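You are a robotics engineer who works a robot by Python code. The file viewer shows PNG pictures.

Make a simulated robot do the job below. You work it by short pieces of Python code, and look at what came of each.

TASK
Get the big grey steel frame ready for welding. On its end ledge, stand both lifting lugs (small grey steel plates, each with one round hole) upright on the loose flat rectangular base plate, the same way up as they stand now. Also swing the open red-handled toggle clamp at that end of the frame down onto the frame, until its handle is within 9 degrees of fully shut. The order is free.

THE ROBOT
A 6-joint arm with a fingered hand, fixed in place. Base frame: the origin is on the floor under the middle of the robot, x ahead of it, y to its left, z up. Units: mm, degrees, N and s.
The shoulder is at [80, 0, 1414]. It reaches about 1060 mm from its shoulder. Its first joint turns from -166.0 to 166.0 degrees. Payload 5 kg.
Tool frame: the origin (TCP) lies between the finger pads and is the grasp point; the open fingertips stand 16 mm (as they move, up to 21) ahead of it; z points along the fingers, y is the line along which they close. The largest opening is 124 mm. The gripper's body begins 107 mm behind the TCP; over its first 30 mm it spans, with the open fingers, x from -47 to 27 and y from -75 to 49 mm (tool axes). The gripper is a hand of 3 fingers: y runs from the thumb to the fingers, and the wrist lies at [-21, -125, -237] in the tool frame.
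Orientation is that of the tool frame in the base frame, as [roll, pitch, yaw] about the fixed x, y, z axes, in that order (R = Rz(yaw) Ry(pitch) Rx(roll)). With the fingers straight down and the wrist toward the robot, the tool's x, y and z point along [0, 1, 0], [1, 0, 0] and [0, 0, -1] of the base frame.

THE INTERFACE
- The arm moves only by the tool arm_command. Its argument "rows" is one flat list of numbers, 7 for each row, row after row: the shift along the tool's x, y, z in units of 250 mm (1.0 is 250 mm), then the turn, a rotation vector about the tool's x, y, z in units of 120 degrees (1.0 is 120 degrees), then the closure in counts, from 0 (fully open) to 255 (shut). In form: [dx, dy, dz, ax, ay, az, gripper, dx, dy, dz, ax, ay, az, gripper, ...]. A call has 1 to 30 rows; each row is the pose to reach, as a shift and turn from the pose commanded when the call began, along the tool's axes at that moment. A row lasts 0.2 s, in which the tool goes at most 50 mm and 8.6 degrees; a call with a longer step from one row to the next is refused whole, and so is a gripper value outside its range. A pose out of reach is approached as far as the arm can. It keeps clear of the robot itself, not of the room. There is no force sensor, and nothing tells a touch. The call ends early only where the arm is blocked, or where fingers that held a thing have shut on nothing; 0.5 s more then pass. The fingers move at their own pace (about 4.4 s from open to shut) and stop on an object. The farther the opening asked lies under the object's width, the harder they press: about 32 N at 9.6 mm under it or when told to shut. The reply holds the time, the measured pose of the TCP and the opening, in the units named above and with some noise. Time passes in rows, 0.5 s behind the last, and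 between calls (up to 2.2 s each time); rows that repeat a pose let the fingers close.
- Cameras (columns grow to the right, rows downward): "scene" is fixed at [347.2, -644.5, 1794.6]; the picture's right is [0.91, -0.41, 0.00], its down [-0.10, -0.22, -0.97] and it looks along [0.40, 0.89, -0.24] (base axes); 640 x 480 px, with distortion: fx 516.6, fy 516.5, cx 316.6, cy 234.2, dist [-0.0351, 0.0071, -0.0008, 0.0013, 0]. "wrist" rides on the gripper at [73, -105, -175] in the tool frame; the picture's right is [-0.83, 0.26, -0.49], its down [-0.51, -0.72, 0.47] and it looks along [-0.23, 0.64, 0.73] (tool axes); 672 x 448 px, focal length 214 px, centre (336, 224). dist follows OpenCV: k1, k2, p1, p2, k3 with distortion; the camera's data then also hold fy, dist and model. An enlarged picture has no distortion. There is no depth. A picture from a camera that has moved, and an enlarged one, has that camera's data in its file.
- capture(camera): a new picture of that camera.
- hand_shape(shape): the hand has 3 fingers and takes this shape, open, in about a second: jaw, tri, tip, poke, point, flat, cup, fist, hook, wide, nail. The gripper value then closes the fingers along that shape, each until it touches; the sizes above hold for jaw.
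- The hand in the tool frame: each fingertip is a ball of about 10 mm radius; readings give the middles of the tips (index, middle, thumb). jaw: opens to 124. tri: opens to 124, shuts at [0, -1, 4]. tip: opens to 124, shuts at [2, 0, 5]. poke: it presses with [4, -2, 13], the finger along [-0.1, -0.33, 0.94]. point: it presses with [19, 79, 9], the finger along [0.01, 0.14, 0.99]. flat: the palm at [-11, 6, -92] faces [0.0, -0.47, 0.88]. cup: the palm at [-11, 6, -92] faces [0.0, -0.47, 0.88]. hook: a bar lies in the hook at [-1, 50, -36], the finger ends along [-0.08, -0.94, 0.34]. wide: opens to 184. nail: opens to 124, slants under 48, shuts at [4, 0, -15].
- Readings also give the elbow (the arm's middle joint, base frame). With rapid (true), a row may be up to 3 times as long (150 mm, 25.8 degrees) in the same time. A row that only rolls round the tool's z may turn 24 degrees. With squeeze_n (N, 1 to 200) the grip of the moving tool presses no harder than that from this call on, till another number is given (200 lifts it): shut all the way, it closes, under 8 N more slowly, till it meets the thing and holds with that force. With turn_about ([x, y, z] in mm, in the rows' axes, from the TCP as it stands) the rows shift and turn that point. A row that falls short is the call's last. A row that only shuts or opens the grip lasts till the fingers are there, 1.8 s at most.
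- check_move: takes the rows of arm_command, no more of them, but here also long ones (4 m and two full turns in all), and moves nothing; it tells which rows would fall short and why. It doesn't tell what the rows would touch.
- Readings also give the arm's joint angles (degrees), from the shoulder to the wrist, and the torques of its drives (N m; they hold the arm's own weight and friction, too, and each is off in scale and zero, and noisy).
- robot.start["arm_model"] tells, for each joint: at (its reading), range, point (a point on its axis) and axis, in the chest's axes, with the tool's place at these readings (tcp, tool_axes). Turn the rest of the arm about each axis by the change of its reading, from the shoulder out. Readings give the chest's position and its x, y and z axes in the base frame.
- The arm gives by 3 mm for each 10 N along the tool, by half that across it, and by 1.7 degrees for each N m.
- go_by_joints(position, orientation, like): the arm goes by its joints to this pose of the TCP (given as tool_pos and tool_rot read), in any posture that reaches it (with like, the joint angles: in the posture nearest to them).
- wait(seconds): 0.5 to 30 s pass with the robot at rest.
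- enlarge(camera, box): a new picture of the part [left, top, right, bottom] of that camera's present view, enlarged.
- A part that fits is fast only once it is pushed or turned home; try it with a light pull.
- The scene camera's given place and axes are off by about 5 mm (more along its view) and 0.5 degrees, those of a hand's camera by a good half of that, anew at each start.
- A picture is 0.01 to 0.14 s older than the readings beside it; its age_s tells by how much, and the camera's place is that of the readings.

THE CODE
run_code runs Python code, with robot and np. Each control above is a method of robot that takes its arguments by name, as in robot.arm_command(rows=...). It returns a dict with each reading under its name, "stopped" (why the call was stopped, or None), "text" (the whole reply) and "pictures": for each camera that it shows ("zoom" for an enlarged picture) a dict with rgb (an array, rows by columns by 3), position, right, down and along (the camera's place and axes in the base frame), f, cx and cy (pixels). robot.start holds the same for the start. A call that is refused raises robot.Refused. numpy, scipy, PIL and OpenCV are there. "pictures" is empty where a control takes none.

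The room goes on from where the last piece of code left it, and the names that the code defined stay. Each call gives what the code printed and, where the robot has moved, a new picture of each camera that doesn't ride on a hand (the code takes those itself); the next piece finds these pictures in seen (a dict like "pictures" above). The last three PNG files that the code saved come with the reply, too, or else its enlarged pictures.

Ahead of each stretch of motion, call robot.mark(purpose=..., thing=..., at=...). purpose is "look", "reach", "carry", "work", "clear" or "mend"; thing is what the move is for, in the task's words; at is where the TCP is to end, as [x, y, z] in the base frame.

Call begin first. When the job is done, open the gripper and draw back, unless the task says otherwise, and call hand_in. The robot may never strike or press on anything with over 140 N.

Request:
begin()

```text
The code runs in /workdir/runs/start0.
time: 0.0
tool_pos: [604.4, 433.0, 1706.6]
tool_rot: [180.0, -0.1, 90.0]
finger_gap: 123.7
shape: jaw
fingertips: [[8.6, 71.2, 4.8], [-15.7, 71.5, 5.6], [0.2, -72.0, 1.8]]
joint angles: [-45.9, 121.4, 0.0, 24.1, -28.5, -114.9, 26.7]
joint torques: [-0.37, 29.66, -1.28, 6.14, -0.37, 1.48, 0.15]
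elbow: [310.5, 238.5, 1662.7]
chest position: [0.0, 0.5, 1413.9]
chest axes: [[1.0, 0.0, 0.0], [0.0, 1.0, -0.0001], [0.0, 0.0001, 1.0]]
at 0 s; pictures: scene
```

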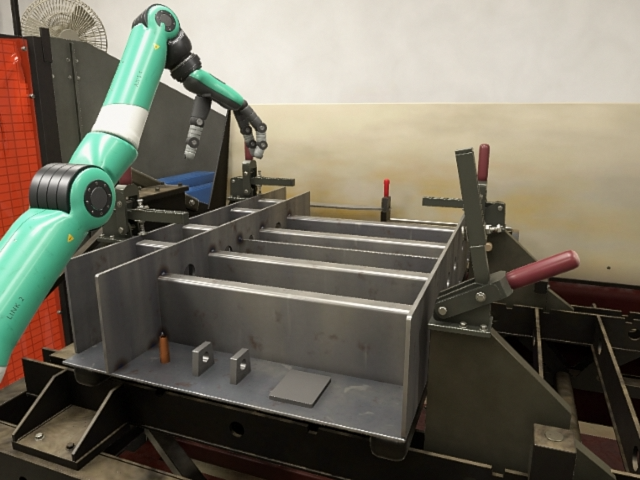

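```python
import json
print({k:v for k,v in robot.start.items() if k not in('pictures',)})
for c,p in robot.start['pictures'].items():
    print(c,{k:v for k,v in p.items() if k!='rgb'})
from PIL import Image
z1=robot.enlarge(camera='scene',box=[150,310,350,430])
z2=robot.enlarge(camera='scene',box=[390,130,610,350])
w=robot.capture(camera='wrist')
for n,z in (('z1',z1),('z2',z2),('w',w)):
    for c,p in z['pictures'].items():
        print(c,p['rgb'].shape,{k:v for k,v in p.items() if k!='rgb'})
        Image.fromarray(p['rgb']).save(n+'.png')
```

```text
{'stopped': None, 'text': 'time: 0.0\ntool_pos: [604.4, 433.0, 1706.6]\ntool_rot: [180.0, -0.1, 90.0]\nfinger_gap: 123.7\nshape: jaw\nfingertips: [[8.6, 71.2, 4.8], [-15.7, 71.5, 5.6], [0.2, -72.0, 1.8]]\njoint angles: [-45.9, 121.4, 0.0, 24.1, -28.5, -114.9, 26.7]\njoint torques: [-0.37, 29.66, -1.28, 6.14, -0.37, 1.48, 0.15]\nelbow: [310.5, 238.5, 1662.7]\nchest position: [0.0, 0.5, 1413.9]\nchest axes: [[1.0, 0.0, 0.0], [0.0, 1.0, -0.0001], [0.0, 0.0001, 1.0]]', 'time': 0.0, 'tool_pos': [604.4, 433.0, 1706.6], 'tool_rot': [180.0, -0.1, 90.0], 'finger_gap': 123.7, 'shape': 'jaw', 'fingertips': [[8.6, 71.2, 4.8], [-15.7, 71.5, 5.6], [0.2, -72.0, 1.8]], 'joint angles': [-45.9, 121.4, 0.0, 24.1, -28.5, -114.9, 26.7], 'joint torques': [-0.37, 29.66, -1.28, 6.14, -0.37, 1.48, 0.15], 'elbow': [310.5, 238.5, 1662.7], 'chest position': [0.0, 0.5, 1413.9], 'chest axes': [[1.0, 0.0, 0.0], [0.0, 1.0, -0.0001], [0.0, 0.0001, 1.0]], 'arm_model': {'at': [-45.92, 121.4, 0.0, 24.14, -28.46, -114.94, 26.66], 'range': [[-164.0, 164.0], [-66.0, 124.0], [0.0, 0.0], [2.0, 147.0], [-164.0, 164.0], [-115.0, 55.0], [-172.0, 172.0]], 'point': [[80.0, -0.1, 106.9], [80.0, -0.1, 0.2], [153.9, 76.2, 65.1], [312.0, 239.5, 250.3], [381.1, 310.8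, 325.0], [479.6, 412.5, 531.3], [521.7, 412.5, 475.4]], 'axis': [[0.0, 0.0001, -1.0], [0.7183, -0.6957, 0.0], [0.0, 0.0, 0.0], [0.7183, -0.6957, 0.0], [0.3936, 0.4063, 0.8246], [0.3582, -0.8939, 0.2695], [0.6018, 0.0003, -0.7987]], 'slides': [False, False, False, False, False, False, False], 'tcp': [604.4, 433.9, 293.8], 'tool_axes': [[0.0002, 1.0, 0.0005], [1.0, -0.0002, -0.0001], [-0.0001, 0.0005, -1.0]]}}
scene {'position': array([ 347.2, -644.5, 1794.6]), 'right': array([ 0.9135, -0.4069,  0.    ]), 'down': array([-0.0969, -0.2175, -0.9712]), 'along': array([ 0.3952,  0.8872, -0.2381]), 'f': 516.6, 'cx': 316.6, 'cy': 234.2, 'fy': 516.5, 'dist': array([-0.0351,  0.0071, -0.0008,  0.0013,  0.    ]), 'model': 'radial', 'age_s': 0.03}
wrist {'position': array([ 498.7,  508.1, 1881.5]), 'right': array([ 0.2607, -0.8304,  0.4924]), 'down': array([-0.7215, -0.5065, -0.4721]), 'along': array([ 0.6415, -0.2322, -0.7312]), 'f': 214.1, 'cx': 336.0, 'cy': 224.0, 'age_s': 0.046}
zoom (480, 640, 3) {'position': array([ 347.2, -644.5, 1794.6]), 'right': array([ 0.9135, -0.4069,  0.    ]), 'down': array([-0.0969, -0.2175, -0.9712]), 'along': array([ 0.3952,  0.8872, -0.2381]), 'f': 1637.4, 'cx': 533.7, 'cy': -193.9, 'age_s': 0.03}
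zoom (480, 640, 3) {'position': array([ 347.2, -644.5, 1794.6]), 'right': array([ 0.9135, -0.4069,  0.    ]), 'down': array([-0.0969, -0.2175, -0.9712]), 'along': array([ 0.3952,  0.8872, -0.2381]), 'f': 1114.6, 'cx': -79.1, 'cy': 226.8, 'age_s': 0.03}
wrist (448, 672, 3) {'position': array([ 498.7,  508.1, 1881.5]), 'right': array([ 0.2607, -0.8304,  0.4924]), 'down': array([-0.7215, -0.5065, -0.4721]), 'along': array([ 0.6415, -0.2322, -0.7312]), 'f': 214.1, 'cx': 336.0, 'cy': 224.0, 'age_s': 0.046}
at 0 s; pictures: z1.png, z2.png, w.png
```

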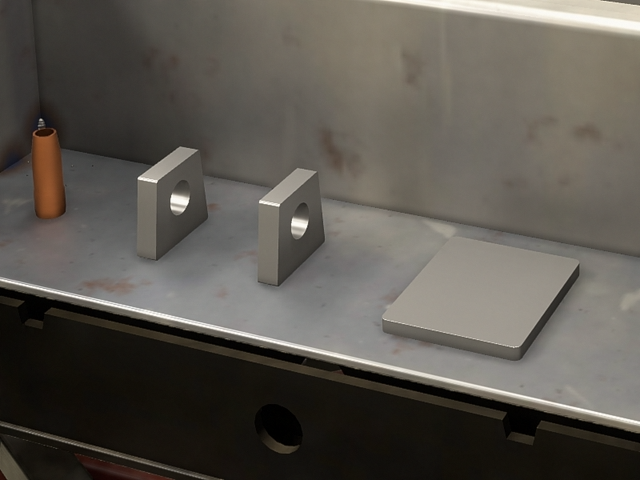

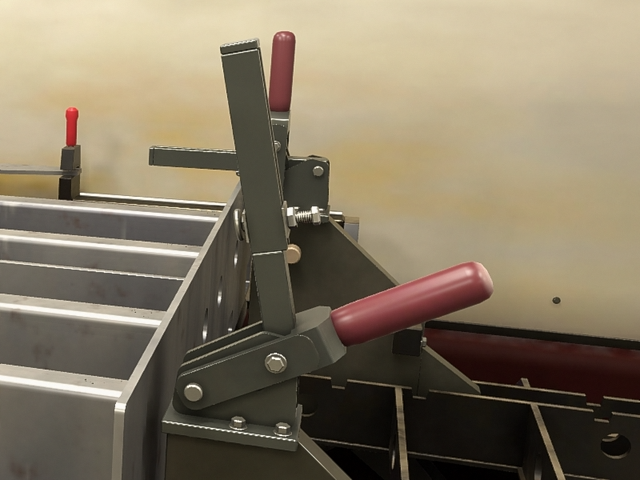

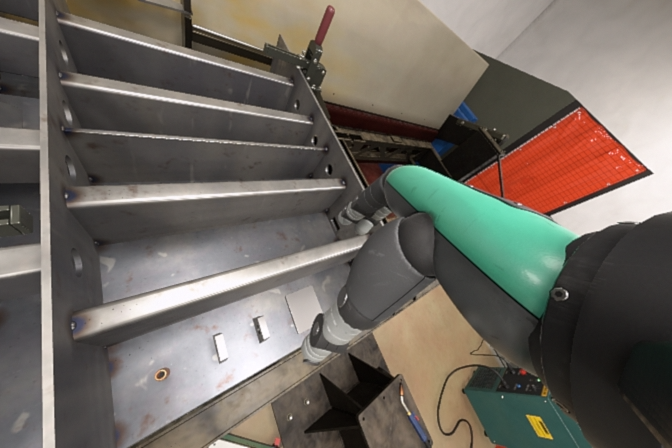

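```python
P={}
def zoom(name,cam,box,save=True):
    z=robot.enlarge(camera=cam,box=box)['pictures']['zoom']
    P[name]=z
    if save: Image.fromarray(z['rgb']).save(name+'.png')
    print(name,z['rgb'].shape,{k:v for k,v in z.items() if k!='rgb'})
    return z
P['z1']=z1['pictures']['zoom'];P['z2']=z2['pictures']['zoom'];P['w0']=w['pictures']['wrist']
zoom('w1','wrist',[190,290,300,372])
zoom('w2','wrist',[255,270,365,352])
zoom('s1','scene',[175,325,275,400])
```

```text
w1 (448, 672, 3) {'position': array([ 498.7,  508.1, 1881.5]), 'right': array([ 0.2607, -0.8304,  0.4924]), 'down': array([-0.7215, -0.5065, -0.4721]), 'along': array([ 0.6415, -0.2322, -0.7312]), 'f': 1169.5, 'cx': 833.2, 'cy': -360.6, 'age_s': 0.046}
w2 (448, 672, 3) {'position': array([ 498.7,  508.1, 1881.5]), 'right': array([ 0.2607, -0.8304,  0.4924]), 'down': array([-0.7215, -0.5065, -0.4721]), 'along': array([ 0.6415, -0.2322, -0.7312]), 'f': 1169.5, 'cx': 478.0, 'cy': -251.3, 'age_s': 0.046}
s1 (480, 640, 3) {'position': array([ 347.2, -644.5, 1794.6]), 'right': array([ 0.9135, -0.4069,  0.    ]), 'down': array([-0.0969, -0.2175, -0.9712]), 'along': array([ 0.3952,  0.8872, -0.2381]), 'f': 3257.7, 'cx': 901.6, 'cy': -574.1, 'age_s': 0.03}
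at 0 s; pictures: w1.png, w2.png, s1.png
```

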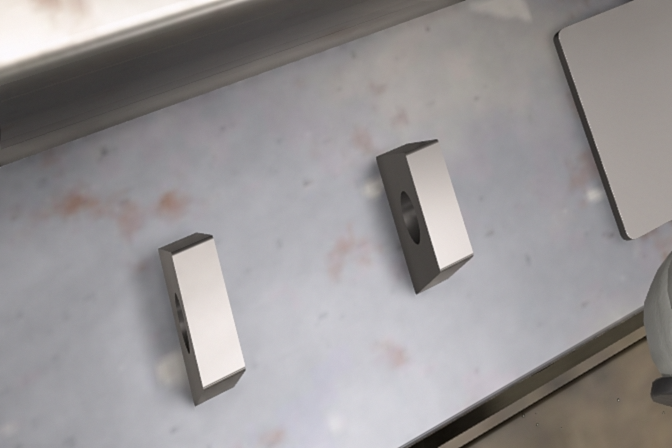

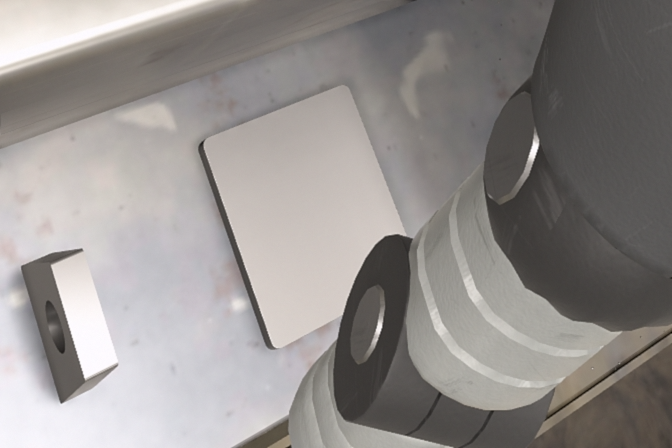

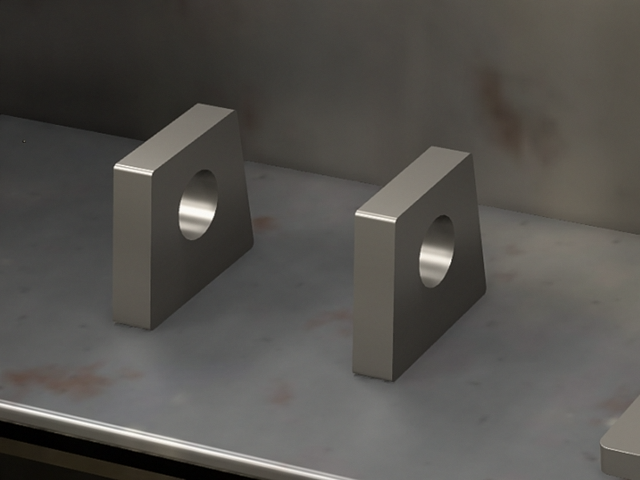

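```python
def ray(p,uv):
    if isinstance(p,str): p=P[p]
    u,v=uv
    if 'dist' in p:
        import cv2
        K=np.array([[p['f'],0,p['cx']],[0,p['fy'],p['cy']],[0,0,1]])
        x,y=cv2.undistortPoints(np.array([[[u,v]]],float),K,np.array(p['dist']))[0,0]
    else:
        x=(u-p['cx'])/p['f'];y=(v-p['cy'])/p['f']
    d=np.array(p['along'])+x*np.array(p['right'])+y*np.array(p['down'])
    return np.array(p['position'],float),d/np.linalg.norm(d)
def tri(*obs):
    A=np.zeros((3,3));b=np.zeros(3);R=[ray(p,uv) for p,uv in obs]
    for o,d in R:
        M=np.eye(3)-np.outer(d,d);A+=M;b+=M@o
    X=np.linalg.solve(A,b)
    e=[np.linalg.norm(np.cross(X-o,d)) for o,d in R]
    return X,np.round(e,1)
def proj(p,X):
    if isinstance(p,str): p=P[p]
    d=np.array(X,float)-p['position']
    x=d@p['right']/(d@p['along']);y=d@p['down']/(d@p['along'])
    if 'dist' in p:
        k1,k2,p1,p2,k3=p['dist'];r2=x*x+y*y;s=1+k1*r2+k2*r2*r2
        x,y=x*s+2*p1*x*y+p2*(r2+2*x*x),y*s+p1*(r2+2*y*y)+2*p2*x*y
    return np.array([p['cx']+p['f']*x,p['cy']+p['f']*y])
def onz(p,uv,z):
    o,d=ray(p,uv);return o+d*(z-o[2])/d[2]
np.set_printoptions(precision=1,suppress=True)
LA=[((172,253),(198,103)),((213,238),(235,110)),((245,368),(152,173)),((204,388),(114,167))]
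LB=[((407,155),(432,147)),((438,141),(472,153)),((473,254),(395,219)),((441,270),(355,212))]
for L in (LA,LB):
    for a,b in L: print(*tri(('w1',a),('s1',b)))
    print()
print('bottom near-left',*tri(('w1',(196,405)),('s1',(113,321))),*tri(('w1',(417,293)),('s1',(353,373))))
print('plate')
for a,b in [((201,140),(455,235)),((348,83),(582,260)),((275,351),(380,319))]:
    print(*tri(('w2',a),('z1',b)))
zoom('s2','scene',[255,350,345,418])
zoom('s3','scene',[420,235,590,345])
zoom('s4','scene',[410,130,530,260])
```

```text
[ 560.4  493.3 1256.1] [4.3 4.3]
[ 571.3  481.5 1256.2] [4.7 4.7]
[ 533.   443.5 1256.1] [4.4 4.4]
[ 521.8  454.6 1255.7] [4.2 4.2]

[ 630.6  421.9 1255.8] [4.1 4.1]
[ 642.1  411.2 1255.7] [4.6 4.6]
[ 603.4  373.2 1256.1] [4. 4.]
[ 592.2  384.1 1256.1] [3.9 3.9]

bottom near-left [ 517.1  449.4 1198.3] [4.3 4.3] [ 587.7  379.  1197.5] [4. 4.]
plate
[ 731.1  369.3 1205.8] [4.9 4.9]
[ 800.8  298.3 1206.4] [3.9 3.9]
[ 645.8  284.8 1206.1] [3.9 3.9]
s2 (480, 640, 3) {'position': array([ 347.2, -644.5, 1794.6]), 'right': array([ 0.9, -0.4,  0. ]), 'down': array([-0.1, -0.2, -1. ]), 'along': array([ 0.4,  0.9, -0.2]), 'f': 3600.2, 'cx': 436.9, 'cy': -809.3, 'age_s': 0.03}
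s3 (480, 640, 3) {'position': array([ 347.2, -644.5, 1794.6]), 'right': array([ 0.9, -0.4,  0. ]), 'down': array([-0.1, -0.2, -1. ]), 'along': array([ 0.4,  0.9, -0.2]), 'f': 1918.2, 'cx': -384.3, 'cy': 30.3, 'age_s': 0.03}
s4 (480, 640, 3) {'position': array([ 347.2, -644.5, 1794.6]), 'right': array([ 0.9, -0.4,  0. ]), 'down': array([-0.1, -0.2, -1. ]), 'along': array([ 0.4,  0.9, -0.2]), 'f': 1896.3, 'cx': -245.2, 'cy': 384.4, 'age_s': 0.03}
at 0 s; pictures: s2.png, s3.png, s4.png
```

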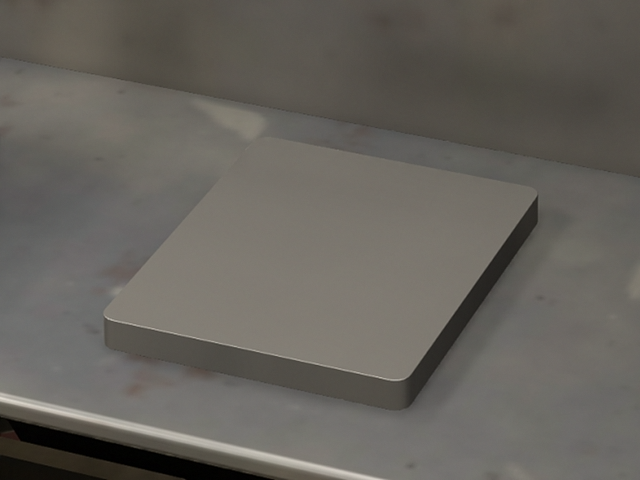

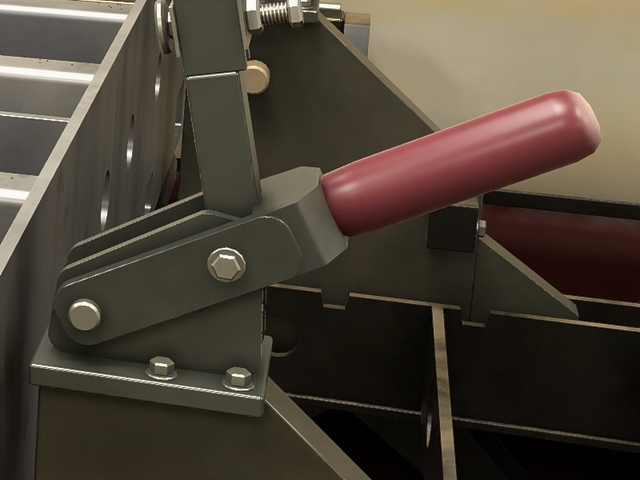

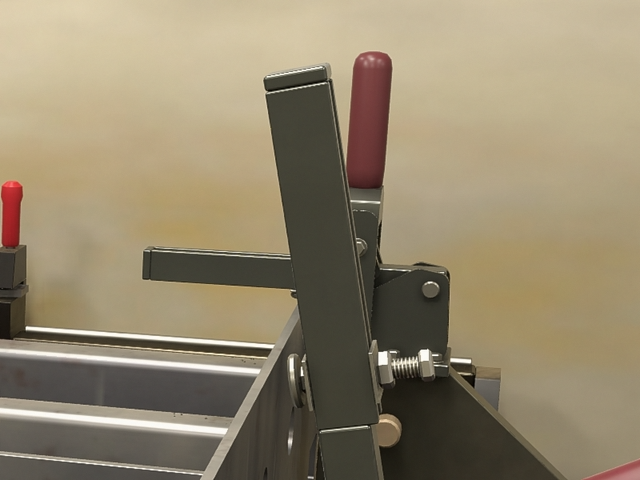

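```python
zoom('w3','wrist',[240,0,390,100])
zoom('w4','wrist',[290,140,440,260])
zoom('w5','wrist',[20,260,260,448])
```

```text
w3 (448, 672, 3) {'position': array([ 498.7,  508.1, 1881.5]), 'right': array([ 0.3, -0.8,  0.5]), 'down': array([-0.7, -0.5, -0.5]), 'along': array([ 0.6, -0.2, -0.7]), 'f': 959.0, 'cx': 430.1, 'cy': 1003.5, 'age_s': 0.046}
w4 (448, 672, 3) {'position': array([ 498.7,  508.1, 1881.5]), 'right': array([ 0.3, -0.8,  0.5]), 'down': array([-0.7, -0.5, -0.5]), 'along': array([ 0.6, -0.2, -0.7]), 'f': 799.2, 'cx': 227.7, 'cy': 313.6, 'age_s': 0.046}
w5 (448, 672, 3) {'position': array([ 498.7,  508.1, 1881.5]), 'right': array([ 0.3, -0.8,  0.5]), 'down': array([-0.7, -0.5, -0.5]), 'along': array([ 0.6, -0.2, -0.7]), 'f': 510.1, 'cx': 800.7, 'cy': -85.8, 'age_s': 0.046}
at 0 s; pictures: w3.png, w4.png, w5.png
```

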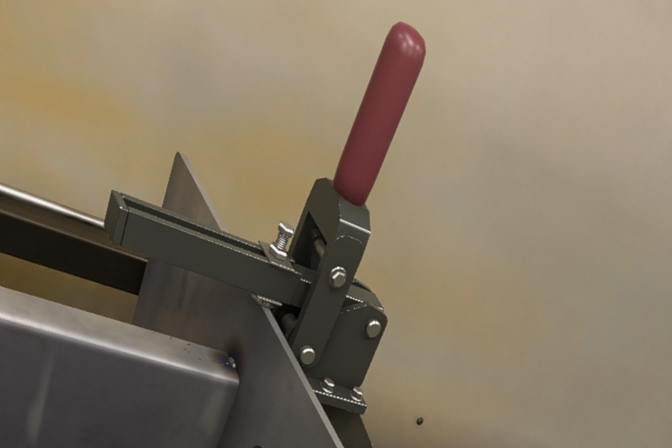

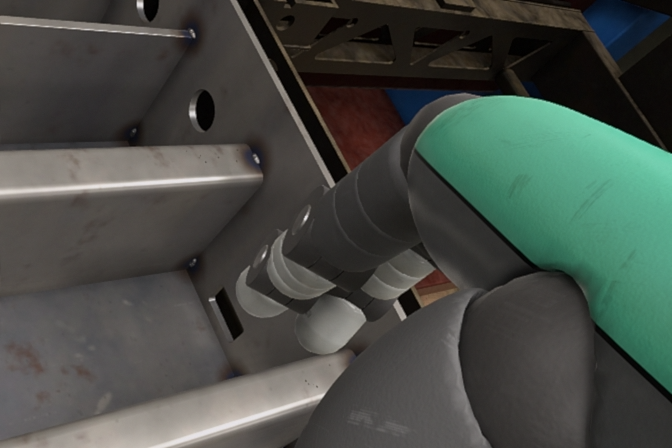

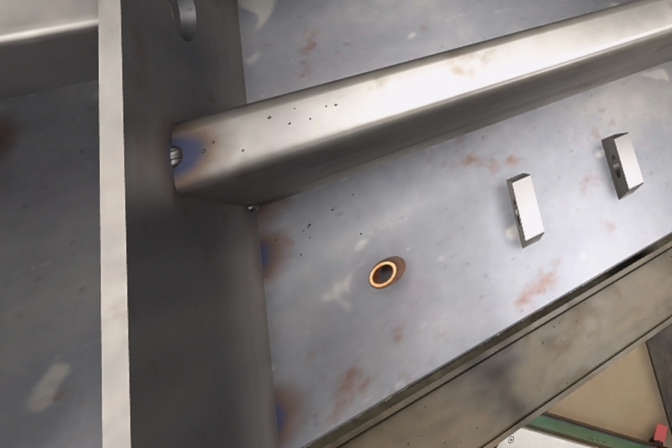

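```python
zoom('s5','scene',[170,90,290,180])
zoom('s6','scene',[50,220,290,400])
zoom('s7','scene',[300,260,580,470])
```

```text
s5 (480, 640, 3) {'position': array([ 347.2, -644.5, 1794.6]), 'right': array([ 0.9, -0.4,  0. ]), 'down': array([-0.1, -0.2, -1. ]), 'along': array([ 0.4,  0.9, -0.2]), 'f': 2731.8, 'cx': 780.3, 'cy': 766.6, 'age_s': 0.03}
s6 (480, 640, 3) {'position': array([ 347.2, -644.5, 1794.6]), 'right': array([ 0.9, -0.4,  0. ]), 'down': array([-0.1, -0.2, -1. ]), 'along': array([ 0.4,  0.9, -0.2]), 'f': 1354.5, 'cx': 709.7, 'cy': 37.8, 'age_s': 0.03}
s7 (480, 640, 3) {'position': array([ 347.2, -644.5, 1794.6]), 'right': array([ 0.9, -0.4,  0. ]), 'down': array([-0.1, -0.2, -1. ]), 'along': array([ 0.4,  0.9, -0.2]), 'f': 1160.3, 'cx': 38.9, 'cy': -58.2, 'age_s': 0.03}
at 0 s; pictures: s5.png, s6.png, s7.png
```

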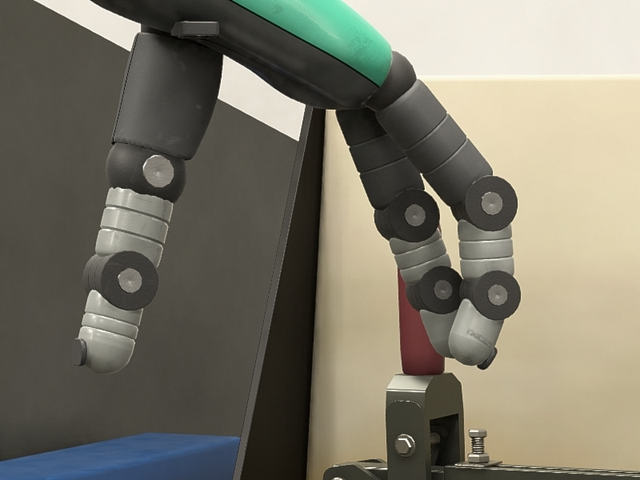

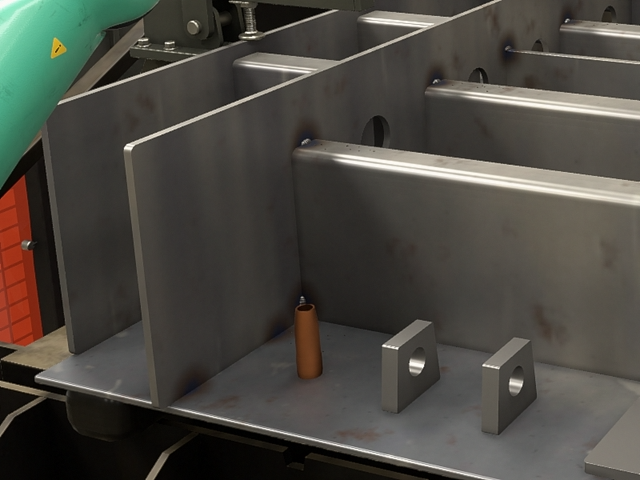

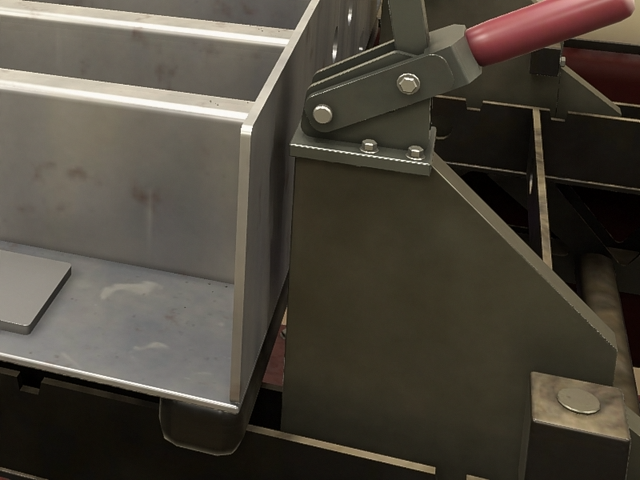

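```python
from scipy.spatial.transform import Rotation as Rot
U=np.array([1,1,0])/2**.5;V=np.array([1,-1,0])/2**.5;Z=np.array([0,0,1.])
def F(X): X=np.array(X);return np.array([X@U,X@V,X[2]])
def B(u,v,z): return u*U+v*V+z*Z
for L in (LA,LB):
    print([F(tri(('w1',a),('s1',b))[0]) for a,b in L])
print('plate',[F(onz('s2',uv,1206)) for uv in [(258,133),(545,189),(405,384),(97,317)]])
print('weld top left',F(tri(('w5',(175,156)),('s6',(305,143)))[0]),tri(('w5',(175,156)),('s6',(305,143)))[1])
print('weld bottom left',F(tri(('w5',(252,208)),('s6',(302,300)))[0]))
print('nozzle top',F(tri(('w5',(383,274)),('s6',(305,308)))[0]))
z0=1196
print('ledge back',[F(onz('s7',uv,z0)) for uv in [(0,241),(233,283)]],F(onz('s2',(0,58),z0)),F(onz('s2',(639,177),z0)))
print('ledge front',[F(onz('s7',uv,z0)) for uv in [(0,354),(238,406)]],F(onz('s6',(36,377),z0)))
print('right wall bottom',F(onz('s7',(230,400),z0)),F(onz('s7',(240,402),z0)))
print('left wall bottom',F(onz('s6',(160,406),z0)))
# fingertips
R0=Rot.from_euler('xyz',robot.start['tool_rot'],degrees=True).as_matrix();p0=np.array(robot.start['tool_pos'])
for t in robot.start['fingertips']:
    X=p0+R0@np.array(t);print(X,proj('s5',X),proj('w4',X),proj('w0',X))
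# far clamp
print('far clamp: handle tip',*[F(x) if len(x)==3 else x for x in tri(('w3',(407,27)),('s4',(373,54)))])
print('far clamp: bar pivot',*[F(x) if len(x)==3 else x for x in tri(('w3',(374,329)),('s4',(431,290)))])
print('far clamp: handle bolt',*[F(x) if len(x)==3 else x for x in tri(('w3',(338,278)),('s4',(360,247)))])
print('far clamp: bar end',*[F(x) if len(x)==3 else x for x in tri(('w3',(112,243)),('s4',(142,279)))])
```

```text
[array([ 745.1,   47.4, 1256.1]), array([ 744.4,   63.5, 1256.2]), array([ 690.5,   63.3, 1256.1]), array([ 690.5,   47.5, 1255.7])]
[array([ 744.2,  147.6, 1255.8]), array([ 744.8,  163.3, 1255.7]), array([ 690.5,  162.8, 1256.1]), array([ 690.4,  147.2, 1256.1])]
plate [array([ 783.1,  256.5, 1206. ]), array([ 782.6,  357.6, 1206. ]), array([ 662.1,  356.6, 1206. ]), array([ 662.4,  256.6, 1206. ])]
weld top left [ 835.4 -133.3 1374.8] [4.5 4.5]
weld bottom left [ 811.2 -132.5 1217.5]
nozzle top [ 717.7  -53.9 1262.8]
ledge back [array([ 815.9,  263.6, 1196. ]), array([ 820. ,  510.8, 1196. ])] [ 816.6  142.5 1196. ] [ 818.   378.1 1196. ]
ledge front [array([ 627.2,  343.1, 1196. ]), array([ 629.7,  554.5, 1196. ])] [ 626.7 -282.4 1196. ]
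right wall bottom [ 635.3  546.7 1196. ] [ 635.6  555.  1196. ]
left wall bottom [ 625.5 -137.6 1196. ]
[ 675.6  441.6 1701.8] [432.7 330.8] [267.2 285.6] [346.6 216.5]
[ 675.9  417.3 1701. ] [451.3 337.5] [325.7 323.7] [362.2 226.7]
[ 532.4  433.2 1704.8] [ 80.  337.3] [151.6 774.7] [315.6 347.5]
far clamp: handle tip [1660.8  598.2 1672.2] [1.1 1.1]
far clamp: bar pivot [1626.8  666.9 1459.5] [1.8 1.8]
far clamp: handle bolt [1620.   601.3 1495.9] [2.9 2.9]
far clamp: bar end [1642.   397.8 1448.7] [2.4 2.4]
at 0 s; pictures: none, as the robot has not moved
```

```python
AM=robot.start['arm_model']
CH=np.array([0,0,1414.])
at=np.array(AM['at']);pts=np.array(AM['point']);axs=np.array(AM['axis']);rng=np.array(AM['range'])
TA=np.array(AM['tool_axes']).T
def fk(q,full=False):
    R=np.eye(3);t=np.zeros(3);J=[];AX=[]
    for i in range(7):
        J.append(R@pts[i]+t+CH);AX.append(R@axs[i])
        if i==2: continue
        Ri=Rot.from_rotvec(axs[i]/np.linalg.norm(axs[i])*np.radians(q[i]-at[i])).as_matrix()
        t=t+R@(pts[i]-Ri@pts[i]);R=R@Ri
    p=R@np.array(AM['tcp'])+t+CH
    return (p,R@TA,J,AX) if full else (p,R@TA)
from scipy.optimize import least_squares
idx=[0,1,3,4,5,6]
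def ik(p,R,q0=at,bounded=False):
    def f(x):
        q=np.zeros(7);q[idx]=x
        pp,RR=fk(q)
        return np.r_[pp-p,300*Rot.from_matrix(RR@R.T).as_rotvec()]
    x0=np.array(q0,float)[idx]
    if bounded:
        s=least_squares(f,np.clip(x0,rng[idx,0]+.01,rng[idx,1]-.01),bounds=(rng[idx,0],rng[idx,1]))
    else: s=least_squares(f,x0,method='lm')
    q=np.zeros(7);q[idx]=s.x
    return q,np.linalg.norm(s.fun)
def Rlug(phi,sg=1):
    ph=np.radians(phi);z=np.sin(ph)*U-np.cos(ph)*Z;y=sg*V;return np.c_[np.cross(y,z),y,z]
for sg in (1,-1):
  for phi in (20,30,40,50,60):
    for v in (51,151,333):
      for z in (1243,1320):
        q,e=ik(B(717,v,z),Rlug(phi,sg),[-45,60,0,90,-40*sg,-100,30*sg]);J=fk(q,1)[2]
        print(sg,phi,v,z,q,round(e,1),'elbow',F(J[3]),'wrist',F(J[5]))
zoom('s8','scene',[0,330,260,480])
zoom('w6','wrist',[100,330,460,448])
```

```text
1243 [ -58.1   49.1    0.    97.7  -51.3 -123.9   71.4] 0.0 elbow [ 387.3  -20.6 1172.6] wrist [ 615.8  -73.8 1458.9]
1 20 51 1320 [ -58.1   57.7    0.    95.3  -54.9 -127.6   65.3] 0.0 elbow [ 418.7  -27.9 1226. ] wrist [ 615.8  -73.8 1535.9]
1 20 151 1243 [ -48.1   47.9    0.   100.7  -45.9 -121.    65.7] 0.0 elbow [ 390.5   38.4 1165.5] wrist [ 615.8   26.2 1458.9]
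1 20 151 1320 [ -48.1   56.7    0.    98.3  -49.  -125.3   60.1] 0.0 elbow [ 424.4   36.5 1219.2] wrist [ 615.8   26.2 1535.9]
1 20 333 1243 [ -29.8   49.6    0.    96.6  -33.6 -112.9   58.9] 0.0 elbow [ 386.2  145.9 1175.3] wrist [ 615.8  208.2 1458.9]
1 20 333 1320 [ -29.8   58.1    0.    94.2  -35.2 -117.9   55.1] 0.0 elbow [ 416.8  154.2 1228.5] wrist [ 615.8  208.2 1535.9]
1 30 51 1243 [ -59.    43.9    0.   105.2  -50.4 -118.    77. ] 0.0 elbow [ 363.4  -19.9 1142.7] wrist [ 579.8  -73.8 1438. ]
1 30 51 1320 [ -59.    52.7    0.   103.4  -53.7 -122.3   70.6] 0.0 elbow [ 400.2  -29.1 1194.5] wrist [ 579.8  -73.8 1515. ]
1 30 151 1243 [ -48.3   42.7    0.   108.2  -43.6 -115.3   71.5] 0.0 elbow [ 366.4   38.6 1135.9] wrist [ 579.8   26.2 1438. ]
1 30 151 1320 [ -48.3   51.7    0.   106.4  -46.4 -120.4   65.7] 0.0 elbow [ 406.3   36.2 1188.3] wrist [ 579.8   26.2 1515. ]
1 30 333 1243 [ -28.9   44.3    0.   104.1  -29.3 -107.5   64.6] 0.0 elbow [ 362.4  145.2 1145.2] wrist [ 579.8  208.2 1438. ]
1 30 333 1320 [ -28.9   53.1    0.   102.3  -30.6 -113.6   60.9] 0.0 elbow [ 398.2  155.5 1196.9] wrist [ 579.8  208.2 1515. ]
1 40 51 1243 [ -59.9   38.4    0.   111.3  -49.8 -110.9   83.5] 0.0 elbow [ 335.5  -17.5 1113.5] wrist [ 548.   -73.8 1411.2]
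1 40 51 1320 [ -59.9   47.4    0.   110.3  -52.5 -115.9   76.7] 0.0 elbow [ 377.8  -28.7 1162.7] wrist [ 548.   -73.8 1488.2]
1 40 151 1243 [ -48.6   37.1    0.   114.4  -41.7 -108.1   78.1] 0.0 elbow [ 337.7   39.2 1107. ] wrist [ 548.    26.2 1411.2]
1 40 151 1320 [ -48.6   46.4    0.   113.3  -43.9 -114.2   72. ] 0.0 elbow [ 383.7   36.3 1156.7] wrist [ 548.    26.2 1488.2]
1 40 333 1243 [ -27.9   38.9    0.   110.2  -25.5 -100.5   70.6] 0.0 elbow [ 334.8  142.4 1115.9] wrist [ 548.   208.2 1411.2]
1 40 333 1320 [ -27.9   47.8    0.   109.2  -26.4 -107.6   67. ] 0.0 elbow [ 375.8  155.  1165. ] wrist [ 548.   208.2 1488.2]
1 50 51 1243 [ -60.7   32.6    0.   115.9  -49.7 -102.5   90.8] 0.0 elbow [ 304.   -12.9 1086. ] wrist [ 521.4  -73.8 1379.3]
1 50 51 1320 [ -60.7   41.8    0.   115.8  -51.6 -108.2   83.6] 0.0 elbow [ 351.2  -26.1 1131.2] wrist [ 521.4  -73.8 1456.3]
1 50 151 1243 [-48.8  31.2   0.  119.1 -40.5 -99.3  85.3] 0.0 elbow [ 304.7   40.3 1079.6] wrist [ 521.4   26.2 1379.3]
1 50 151 1320 [ -48.8   40.7    0.   118.9  -41.9 -106.4   78.9] 0.0 elbow [ 356.3   36.9 1125.2] wrist [ 521.4   26.2 1456.3]
1 50 333 1243 [-26.9  33.1   0.  114.8 -22.5 -91.6  76.9] 0.0 elbow [ 303.8  137.2 1088.4] wrist [ 521.4  208.2 1379.3]
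1 50 333 1320 [-26.9  42.2   0.  114.7 -22.9 -99.8  73.4] 0.0 elbow [ 349.5  152.1 1133.4] wrist [ 521.4  208.2 1456.3]
1 60 51 1243 [-61.4  26.8   0.  118.8 -50.7 -92.9  99.2] 0.0 elbow [ 270.1   -6.2 1061.8] wrist [ 500.7  -73.8 1343.3]
1 60 51 1320 [-61.4  35.9   0.  119.8 -51.5 -99.2  91.4] 0.0 elbow [ 320.7  -21.  1101.2] wrist [ 500.7  -73.8 1420.3]
1 60 151 1243 [-48.9  25.2   0.  122.  -40.4 -89.1  93.4] 0.0 elbow [ 268.5   42.1 1055.5] wrist [ 500.7   26.2 1343.3]
1 60 151 1320 [-48.9  34.6   0.  123.  -40.7 -97.   86.6] 0.0 elbow [ 324.2   38.2 1095.2] wrist [ 500.7   26.2 1420.3]
1 60 333 1243 [-26.2  27.4   0.  117.7 -20.5 -80.9  83.5] 0.0 elbow [ 270.7  129.7 1064.1] wrist [ 500.7  208.2 1343.3]
1 60 333 1320 [-26.2  36.4   0.  118.7 -20.3 -90.2  80. ] 0.0 elbow [ 319.6  146.3 1103.5] wrist [ 500.7  208.2 1420.3]
-1 20 51 1243 [ -33.8   54.     0.    89.2   48.5 -120.7  -73.9] 0.0 elbow [ 408.7  126.6 1202.4] wrist [ 655.8  175.8 1473.5]
-1 20 51 1320 [ -33.8   62.3    0.    86.3   51.1 -124.3  -68.9] 0.0 elbow [ 435.1  131.9 1256.7] wrist [ 655.8  175.8 1550.5]
-1 20 151 1243 [ -24.9   56.7    0.    82.7   51.4 -122.5  -81.4] 0.0 elbow [ 402.8  183.3 1219.7] wrist [ 655.8  275.8 1473.5]
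-1 20 151 1320 [ -24.9   64.8    0.    79.7   54.2 -125.6  -76.5] 0.0 elbow [ 425.1  191.4 1273.7] wrist [ 655.8  275.8 1550.5]
-1 20 333 1243 [ -11.2   67.5    0.    58.    49.9 -121.6 -101.7] 0.0 elbow [ 387.7  278.3 1292.1] wrist [ 655.8  457.8 1473.5]
-1 20 333 1320 [ -11.2   75.4    0.    54.    51.9 -124.   -98.1] 0.0 elbow [ 398.5  285.5 1347.8] wrist [ 655.8  457.8 1550.5]
-1 30 51 1243 [ -33.    49.     0.    98.    48.3 -115.9  -78. ] 0.0 elbow [ 388.5  127.2 1172.1] wrist [ 616.7  175.8 1459.4]
-1 30 51 1320 [ -33.    57.6    0.    95.6   50.8 -119.9  -72.7] 0.0 elbow [ 420.1  134.  1225.6] wrist [ 616.7  175.8 1536.4]
-1 30 151 1243 [ -23.6   51.7    0.    91.7   52.8 -117.6  -85. ] 0.0 elbow [ 382.5  184.2 1187.9] wrist [ 616.7  275.8 1459.4]
-1 30 151 1320 [ -23.6   59.9    0.    89.2   55.5 -121.1  -79.6] 0.0 elbow [ 409.5  194.7 1240.7] wrist [ 616.7  275.8 1536.4]
-1 30 333 1243 [  -9.4   61.4    0.    69.    54.8 -117.9 -103.2] 0.0 elbow [ 368.3  279.9 1250.6] wrist [ 616.7  457.8 1459.4]
-1 30 333 1320 [  -9.4   69.1    0.    66.1   57.  -120.6  -98.7] 0.0 elbow [ 383.2  290.5 1303. ] wrist [ 616.7  457.8 1536.4]
-1 40 51 1243 [ -32.2   43.8    0.   105.5   48.1 -109.8  -83. ] 0.0 elbow [ 364.6  126.7 1142.2] wrist [ 580.7  175.8 1438.7]
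-1 40 51 1320 [ -32.2   52.7    0.   103.7   50.3 -114.5  -77.2] 0.0 elbow [ 401.8  135.1 1194.2] wrist [ 580.7  175.8 1515.7]
-1 40 151 1243 [ -22.3   46.4    0.    99.2   54.2 -111.7  -89.6] 0.0 elbow [ 359.2  183.2 1157. ] wrist [ 580.7  275.8 1438.7]
-1 40 151 1320 [ -22.3   54.9    0.    97.4   56.5 -115.5  -83.7] 0.0 elbow [ 390.8  196.4 1208.1] wrist [ 580.7  275.8 1515.7]
-1 40 333 1243 [  -7.6   55.9    0.    77.6   59.1 -113.  -106.3] 0.0 elbow [ 347.   278.9 1214.3] wrist [ 580.7  457.8 1438.7]
-1 40 333 1320 [  -7.6   63.4    0.    75.6   61.3 -115.8 -101. ] 0.0 elbow [ 365.3  292.9 1263.9] wrist [ 580.7  457.8 1515.7]
-1 50 51 1243 [ -31.4   38.3    0.   111.7   48.3 -102.6  -89. ] 0.0 elbow [ 336.7  124.5 1113.1] wrist [ 548.8  175.8 1412. ]
-1 50 51 1320 [ -31.4   47.4    0.   110.7   50.  -107.9  -82.7] 0.0 elbow [ 379.5  134.8 1162.5] wrist [ 548.8  175.8 1489. ]
-1 50 151 1243 [ -21.    41.     0.   105.4   55.7 -104.7  -95.3] 0.0 elbow [ 332.8  179.6 1127.3] wrist [ 548.8  275.8 1412. ]
-1 50 151 1320 [ -21.    49.6    0.   104.3   57.6 -108.9  -88.8] 0.0 elbow [ 368.8  195.7 1175.7] wrist [ 548.8  275.8 1489. ]
-1 50 333 1243 [  -5.8   50.6    0.    84.1   63.2 -107.1 -110.9] 0.0 elbow [ 324.5  275.  1181.3] wrist [ 548.8  457.8 1412. ]
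-1 50 333 1320 [  -5.8   58.     0.    83.1   65.1 -109.9 -104.9] 0.0 elbow [ 345.6  292.2 1227.8] wrist [ 548.8  457.8 1489. ]
-1 60 51 1243 [-30.6  32.5   0.  116.4  49.2 -94.2 -96.1] 0.0 elbow [ 305.   120.2 1085.6] wrist [ 522.   175.8 1380.2]
-1 60 51 1320 [ -30.6   41.7    0.   116.2   50.  -100.1  -89.1] 0.0 elbow [ 352.8  132.5 1130.9] wrist [ 522.   175.8 1457.2]
-1 60 151 1243 [ -19.8   35.5    0.   110.    57.7  -96.9 -102.3] 0.0 elbow [ 303.8  173.1 1099.5] wrist [ 522.   275.8 1380.2]
-1 60 151 1320 [ -19.8   44.1    0.   109.8   58.9 -101.4  -95. ] 0.0 elbow [ 343.7  191.8 1144. ] wrist [ 522.   275.8 1457.2]
-1 60 333 1243 [  -4.2   45.5    0.    88.9   67.4 -100.7 -116.9] 0.0 elbow [ 301.7  267.9 1151.4] wrist [ 522.   457.8 1380.2]
-1 60 333 1320 [  -4.2   52.7    0.    88.7   68.8 -103.3 -110.2] 0.0 elbow [ 324.8  287.8 1194.3] wrist [ 522.   457.8 1457.2]
s8 (480, 640, 3) {'position': array([ 347.2, -644.5, 1794.6]), 'right': array([ 0.9, -0.4,  0. ]), 'down': array([-0.1, -0.2, -1. ]), 'along': array([ 0.4,  0.9, -0.2]), 'f': 1237.1, 'cx': 775.8, 'cy': -125.0, 'age_s': 0.03}
w6 (448, 672, 3) {'position': array([ 498.7,  508.1, 1881.5]), 'right': array([ 0.3, -0.8,  0.5]), 'down': array([-0.7, -0.5, -0.5]), 'along': array([ 0.6, -0.2, -0.7]), 'f': 399.6, 'cx': 440.5, 'cy': 29.9, 'age_s': 0.046}
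at 0 s; pictures: s8.png, w6.png
```

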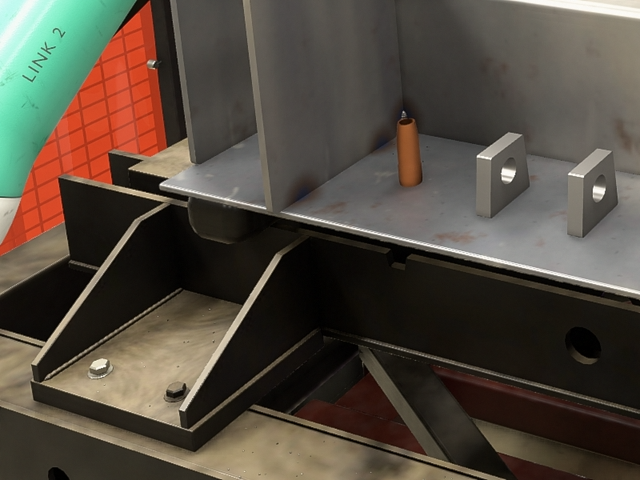

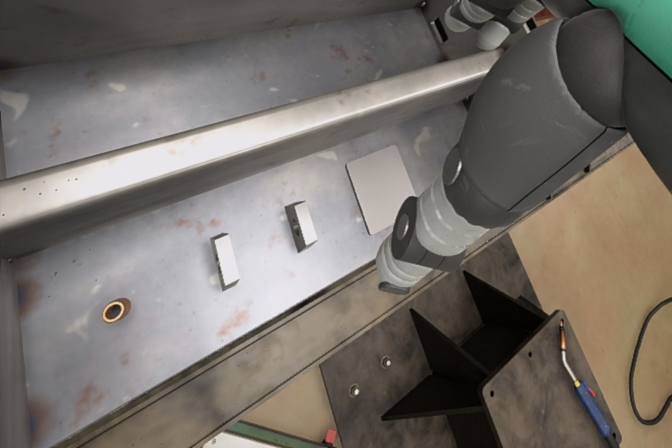

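```python
def lineV(*obs):
    # line along V: find (u,z)
    A=[];b=[]
    for p,uv in obs:
        o,d=ray(p,uv);o=F(o);d=F(d);n=np.array([d[2],-d[0]]);n/=np.linalg.norm(n)
        A.append(n);b.append(n@o[[0,2]])
    s=np.linalg.lstsq(np.array(A),np.array(b),rcond=None)[0];return s,np.array(A)@s-b
print('beam front',lineV(('w6',(195,447)),('w6',(400,310)),('s8',(0,405)),('s8',(215,478))))
for z in (0,500,700,900): print(z,'stand',onz('w6',(560,312),z),onz('w6',(480,390),z),onz('w6',(600,420),z),'foot',onz('w6',(321,368),z))
print('crossmember top front', lineV(('w5',(177,190)),('w5',(671,40)),('s6',(293,160)),('s6',(639,210))))
def onu(p,uv,u):
    o,d=ray(p,uv);return o+d*(u-o@U)/(d@U)
def onv(p,uv,v):
    o,d=ray(p,uv);return o+d*(v-o@V)/(d@V)
print('left wall top',F(onu('s6',(128,147),628)),'right wall top',F(onu('s7',(247,126),635)),F(onv('s7',(310,0),547)))
for u in (700,750,800):
    print(u,'pivot',F(onu('s3',(85,315),u)),'bolt',F(onu('s3',(227,265),u)),'handle0',F(onu('s3',(335,205),u+25)),'tip',F(onu('s3',(597,118),u+25)))
# lug hole
for uv in [(452,214),(433,288),(419,262),(455,240),(395,219),(472,153),(393,381),(486,291)]: print(F(onv('s1',uv,168)))
```

```text
beam front (array([ 496.3, 1005.7]), array([ 3.6, -3.5,  0.9, -1. ]))
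0 stand [  929.7 -1211.1     0. ] [ 527.7 -800.7    0. ] [  576.6 -1491.7    -0. ] foot [429.6 -99.1   0. ]
500 stand [ 815.2 -754.2  500. ] [ 520.  -452.9  500. ] [ 555.9 -960.2  500. ] foot [448.   62.2 500. ]
700 stand [ 769.4 -571.5  700. ] [ 516.9 -313.8  700. ] [ 547.6 -747.7  700. ] foot [455.3 126.8 700. ]
900 stand [ 723.5 -388.7  900. ] [ 513.8 -174.6  900. ] [ 539.3 -535.1  900. ] foot [462.7 191.3 900. ]
crossmember top front (array([ 809.6, 1366.3]), array([ 3.6, -3.5,  0.5, -0.5]))
left wall top [ 628.  -144.9 1433.8] right wall top [ 635.   550.5 1440.3] [ 993.6  547.  1442. ]
700 pivot [ 700.   600.1 1432.7] bolt [ 700.   664.7 1467.7] handle0 [ 725.   710.4 1495.4] tip [ 725.   817.  1549.9]
750 pivot [ 750.   594.6 1412.8] bolt [ 750.   662.7 1449.7] handle0 [ 775.   710.9 1479.5] tip [ 775.   823.2 1536.9]
800 pivot [ 800.  589. 1393.] bolt [ 800.   660.7 1431.8] handle0 [ 825.   711.4 1463.5] tip [ 825.   829.4 1523.8]
[ 729.2  168.  1241.6]
[ 713.8  168.  1220.2]
[ 704.7  168.  1234.9]
[ 730.7  168.  1230.6]
[ 689.5  168.  1258.9]
[ 745.3  168.  1258. ]
[ 683.7  168.  1199.7]
[ 752.3  168.  1199.4]
at 0 s; pictures: none, as the robot has not moved
```

```python
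SC=np.array([347.2,-644.5,1794.6])
def kind(p): return 0 if np.linalg.norm(np.array(p['position'])-SC)<1 else 1
COR=np.zeros((2,6))
def cam(name,cor=None):
    p=dict(P[name]);c=(COR if cor is None else cor)[kind(p)]
    M=np.c_[p['right'],p['down'],p['along']]
    p['position']=np.array(p['position'])+M@c[:3]
    M=M@Rot.from_rotvec(np.radians(c[3:])).as_matrix()
    p['right'],p['down'],p['along']=M.T
    return p
OBS={}
for n,L in (('A',LA),('B',LB)):
    for i,(a,b) in enumerate(L): OBS[n+str(i)]=[('w1',a),('s1',b)]
OBS['A7']=[('w1',(196,405)),('s1',(113,321))];OBS['B7']=[('w1',(417,293)),('s1',(353,373))]
OBS['weld']=[('w5',(175,156)),('s6',(305,143))]
OBS['noz']=[('w5',(383,274)),('s6',(305,308))]
OBS['fp']=[('w3',(374,329)),('s4',(431,290))]
OBS['fb']=[('w3',(112,243)),('s4',(142,279))]
ft=[p0+R0@np.array(t) for t in robot.start['fingertips']]
KN=[('s5',(105,346),ft[2],2.),('s5',(472,341),ft[1],2.),('w4',(326,324),ft[1],1.5),('w4',(264,289),ft[0],1.5)]
def ba():
    global COR,PT
    names=list(OBS)
    X0=np.array([tri(*[(cam(p),uv) for p,uv in OBS[n]])[0] for n in names])
    def f(x):
        cor=x[:12].reshape(2,6);X=x[12:].reshape(-1,3);r=[];C={}
        def g(p):
            if p not in C: C[p]=cam(p,cor)
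            return C[p]
        for n,Xi in zip(names,X):
            for p,uv in OBS[n]:
                c=g(p);d=(Xi-c['position'])@c['along'];s=np.hypot(1.2,0.6*c['f']/d)
                r+=list((proj(c,Xi)-uv)/s)
        for p,uv,Xk,s in KN:
            c=g(p);d=(Xk-c['position'])@c['along']
            r+=list((proj(c,Xk)-uv)*d/c['f']/s)
        r+=list(cor[0]/[4,4,6,.4,.4,.4])+list(cor[1]/[2,2,3,.22,.22,.22])
        return np.array(r)
    s=least_squares(f,np.r_[COR.ravel(),X0.ravel()])
    COR=s.x[:12].reshape(2,6);PT=dict(zip(names,s.x[12:].reshape(-1,3)))
    print('rms',np.sqrt(np.mean(s.fun**2)),'max',abs(s.fun).max());print(np.round(COR,2).tolist())
    for n in names: print(n,F(PT[n]))
ba()
cmd=[p0.copy(),Rot.from_euler('xyz',[180,0,90],degrees=True).as_matrix(),0]
def mkrows(poses):
    rows=[]
    for p,R,g in poses:
        rows+=list(cmd[1].T@(p-cmd[0])/250)+list(Rot.from_matrix(cmd[1].T@R).as_rotvec(degrees=True)/120)+[float(g)]
    return [float(x) for x in rows]
def state(r):
    global last
    last=r
    R=Rot.from_euler('xyz',r['tool_rot'],degrees=True).as_matrix()
    print('t',r['time'],'stopped',r['stopped'],'uvz',F(r['tool_pos']),'err',F(np.array(r['tool_pos'])-cmd[0]),'rot err',np.round(F(Rot.from_matrix(R@cmd[1].T).as_rotvec(degrees=True)),2).tolist(),'gap',r['finger_gap'])
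    print('tips',r['fingertips'],'q',r['joint angles'],'tau',r['joint torques'])
def go(poses,**k):
    r=robot.arm_command(rows=mkrows(poses),**k)
    cmd[:]=[np.array(poses[-1][0]),poses[-1][1],poses[-1][2]]
    state(r)
    if r['stopped']: print(r['text'])
    return r
def slerp(Ra,Rb,s): return Ra@Rot.from_rotvec(s*Rot.from_matrix(Ra.T@Rb).as_rotvec()).as_matrix()
def sim(poses,q=None,every=1):
    q=np.array(last['joint angles']) if q is None else q
    pp,RR=cmd[0],cmd[1]
    for i,(p,R,g) in enumerate(poses):
        q,e=ik(p,R,q);J=fk(q,1)[2]
        if i%every==0 or i==len(poses)-1: print(i,F(p),'step',round(np.linalg.norm(p-pp),1),round(np.degrees(Rot.from_matrix(RR.T@R).magnitude()),1),q,round(e,1),'elb',F(J[3]),'wr',F(J[5]),round(g))
        pp,RR=p,R
last=robot.start
RL=Rlug(50)
def ease(t): return t*t*(3-2*t)
def ease2(t): return 0.5*t+0.5*ease(t)
gB=B(701,150,1246)
pre=gB-RL[:,2]*55+Z*15
N=14
poses=[]
for i in range(1,N+1):
    s=ease2(i/N)
    poses.append((cmd[0]+(pre-cmd[0])*s-U*20*np.sin(np.pi*s),slerp(cmd[1],RL,ease2(min(1,i/11))),150*min(1,i/13)))
sim(poses)
print(robot.check_move(rows=mkrows(poses))['text'])
```

```text
rms 0.2542155385415552 max 0.7963845063228018
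[[-2.26, -0.44, -0.82, 0.07, -0.32, 0.01], [0.4, -0.42, -0.98, 0.02, -0.01, -0.02]]
A0 [ 742.3   43.5 1259.3]
A1 [ 741.7   59.4 1259.3]
A2 [ 688.    59.4 1258.9]
A3 [ 687.9   43.7 1258.5]
B0 [ 741.7  143.3 1259.3]
B1 [ 742.3  158.9 1259.2]
B2 [ 688.3  158.6 1259.2]
B3 [ 688.1  143.1 1259.2]
A7 [ 680.8   44.1 1201.1]
B7 [ 681.2  143.5 1200.6]
weld [ 832.1 -136.8 1377.5]
noz [ 714.8  -57.8 1265.3]
fp [1613.2  655.5 1465.2]
fb [1624.9  388.8 1455.7]
0 [ 727.6  122.4 1689. ] step 18.6 3.8 [ -45.7  111.7    0.    43.7  -30.9 -122.2   24.6] 0.0 elb [ 427.3   51.8 1604.6] wr [ 616.3   49.3 1922.8] 12
1 [ 720.   124.1 1665.9] step 24.3 5.1 [ -45.7  104.4    0.    58.   -33.  -126.2   25.1] 0.0 elb [ 448.6   52.1 1555.7] wr [ 598.    50.5 1894.3] 23
2 [ 711.2  126.  1638.4] step 29.0 6.2 [ -45.6   97.4    0.    70.8  -35.2 -128.9   27. ] 0.0 elb [ 462.8   52.  1507.2] wr [ 577.    50.8 1859.3] 35
3 [ 701.7  128.2 1607.3] step 32.6 6.9 [ -45.8   90.6    0.    82.5  -37.5 -130.5   29.8] 0.0 elb [ 471.    51.  1458.3] wr [ 554.7   49.9 1818.8] 46
4 [ 692.3  130.5 1573.5] step 35.2 7.4 [ -46.1   83.8    0.    93.1  -39.8 -130.9   33.7] 0.0 elb [ 473.3   48.7 1408.7] wr [ 532.9   47.6 1774. ] 58
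5 [ 683.6  133.  1538. ] step 36.7 7.5 [ -46.6   76.9    0.   102.5  -41.9 -130.1   38.5] 0.0 elb [ 469.5   45.1 1358.7] wr [ 513.2   43.9 1726.2] 69
6 [ 676.2  135.6 1501.5] step 37.3 7.4 [ -47.3   69.9    0.   110.5  -43.6 -128.3   44.1] 0.0 elb [ 459.5   40.5 1309. ] wr [ 496.6   39.1 1677.2] 81
7 [ 670.3  138.2 1465. ] step 37.0 6.9 [ -48.1   62.9    0.   117.   -44.9 -125.6   50.6] 0.0 elb [ 443.5   35.8 1260.6] wr [ 483.8   33.7 1628.5] 92
8 [ 666.1  140.7 1429.4] step 35.9 6.2 [ -48.9   56.1    0.   121.9  -45.8 -122.3   57.5] 0.0 elb [ 422.1   31.8 1215.5] wr [ 474.8   28.3 1581.8] 104
9 [ 663.2  143.  1395.6] step 34.0 5.1 [ -49.6   49.6    0.   125.3  -46.2 -118.6   64.4] 0.0 elb [ 397.3   29.3 1175.7] wr [ 469.    23.6 1538.8] 115
10 [ 661.3  145.2 1364.5] step 31.2 3.8 [ -50.1   43.9    0.   127.5  -46.2 -115.1   70.4] 0.0 elb [ 371.8   28.7 1143. ] wr [ 465.7   20.4 1500.9] 127
11 [ 660.1  147.1 1337. ] step 27.6 0.0 [ -49.8   39.8    0.   128.5  -45.  -112.9   72.8] 0.0 elb [ 351.8   31.8 1121. ] wr [ 464.5   22.3 1473.4] 138
12 [ 659.4  148.8 1314. ] step 23.1 0.0 [ -49.6   36.4    0.   129.1  -44.  -110.9   74.9] 0.0 elb [ 334.    34.3 1103.9] wr [ 463.8   23.9 1450.3] 150
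13 [ 658.9  150.  1296.4] step 17.7 0.0 [ -49.4   33.8    0.   129.4  -43.3 -109.2   76.5] 0.0 elb [ 319.8   36.2 1091.7] wr [ 463.3   25.2 1432.7] 150
would fall short: row 1, 2, 3, 4, 5, 6, 7, 8, 9, 10, 11, 12, 13, 14 (row 1: joint 5 at its end (1 is at the shoulder); short by 18.0 mm and 4.0 degrees; another posture of the arm reaches the last pose)
fingertips at the last pose, as now bent (base frame): [[628.0, 317.0, 1301.0], [618.0, 306.0, 1282.0], [522.0, 413.0, 1296.0]]
at 0 s; pictures: scene
```

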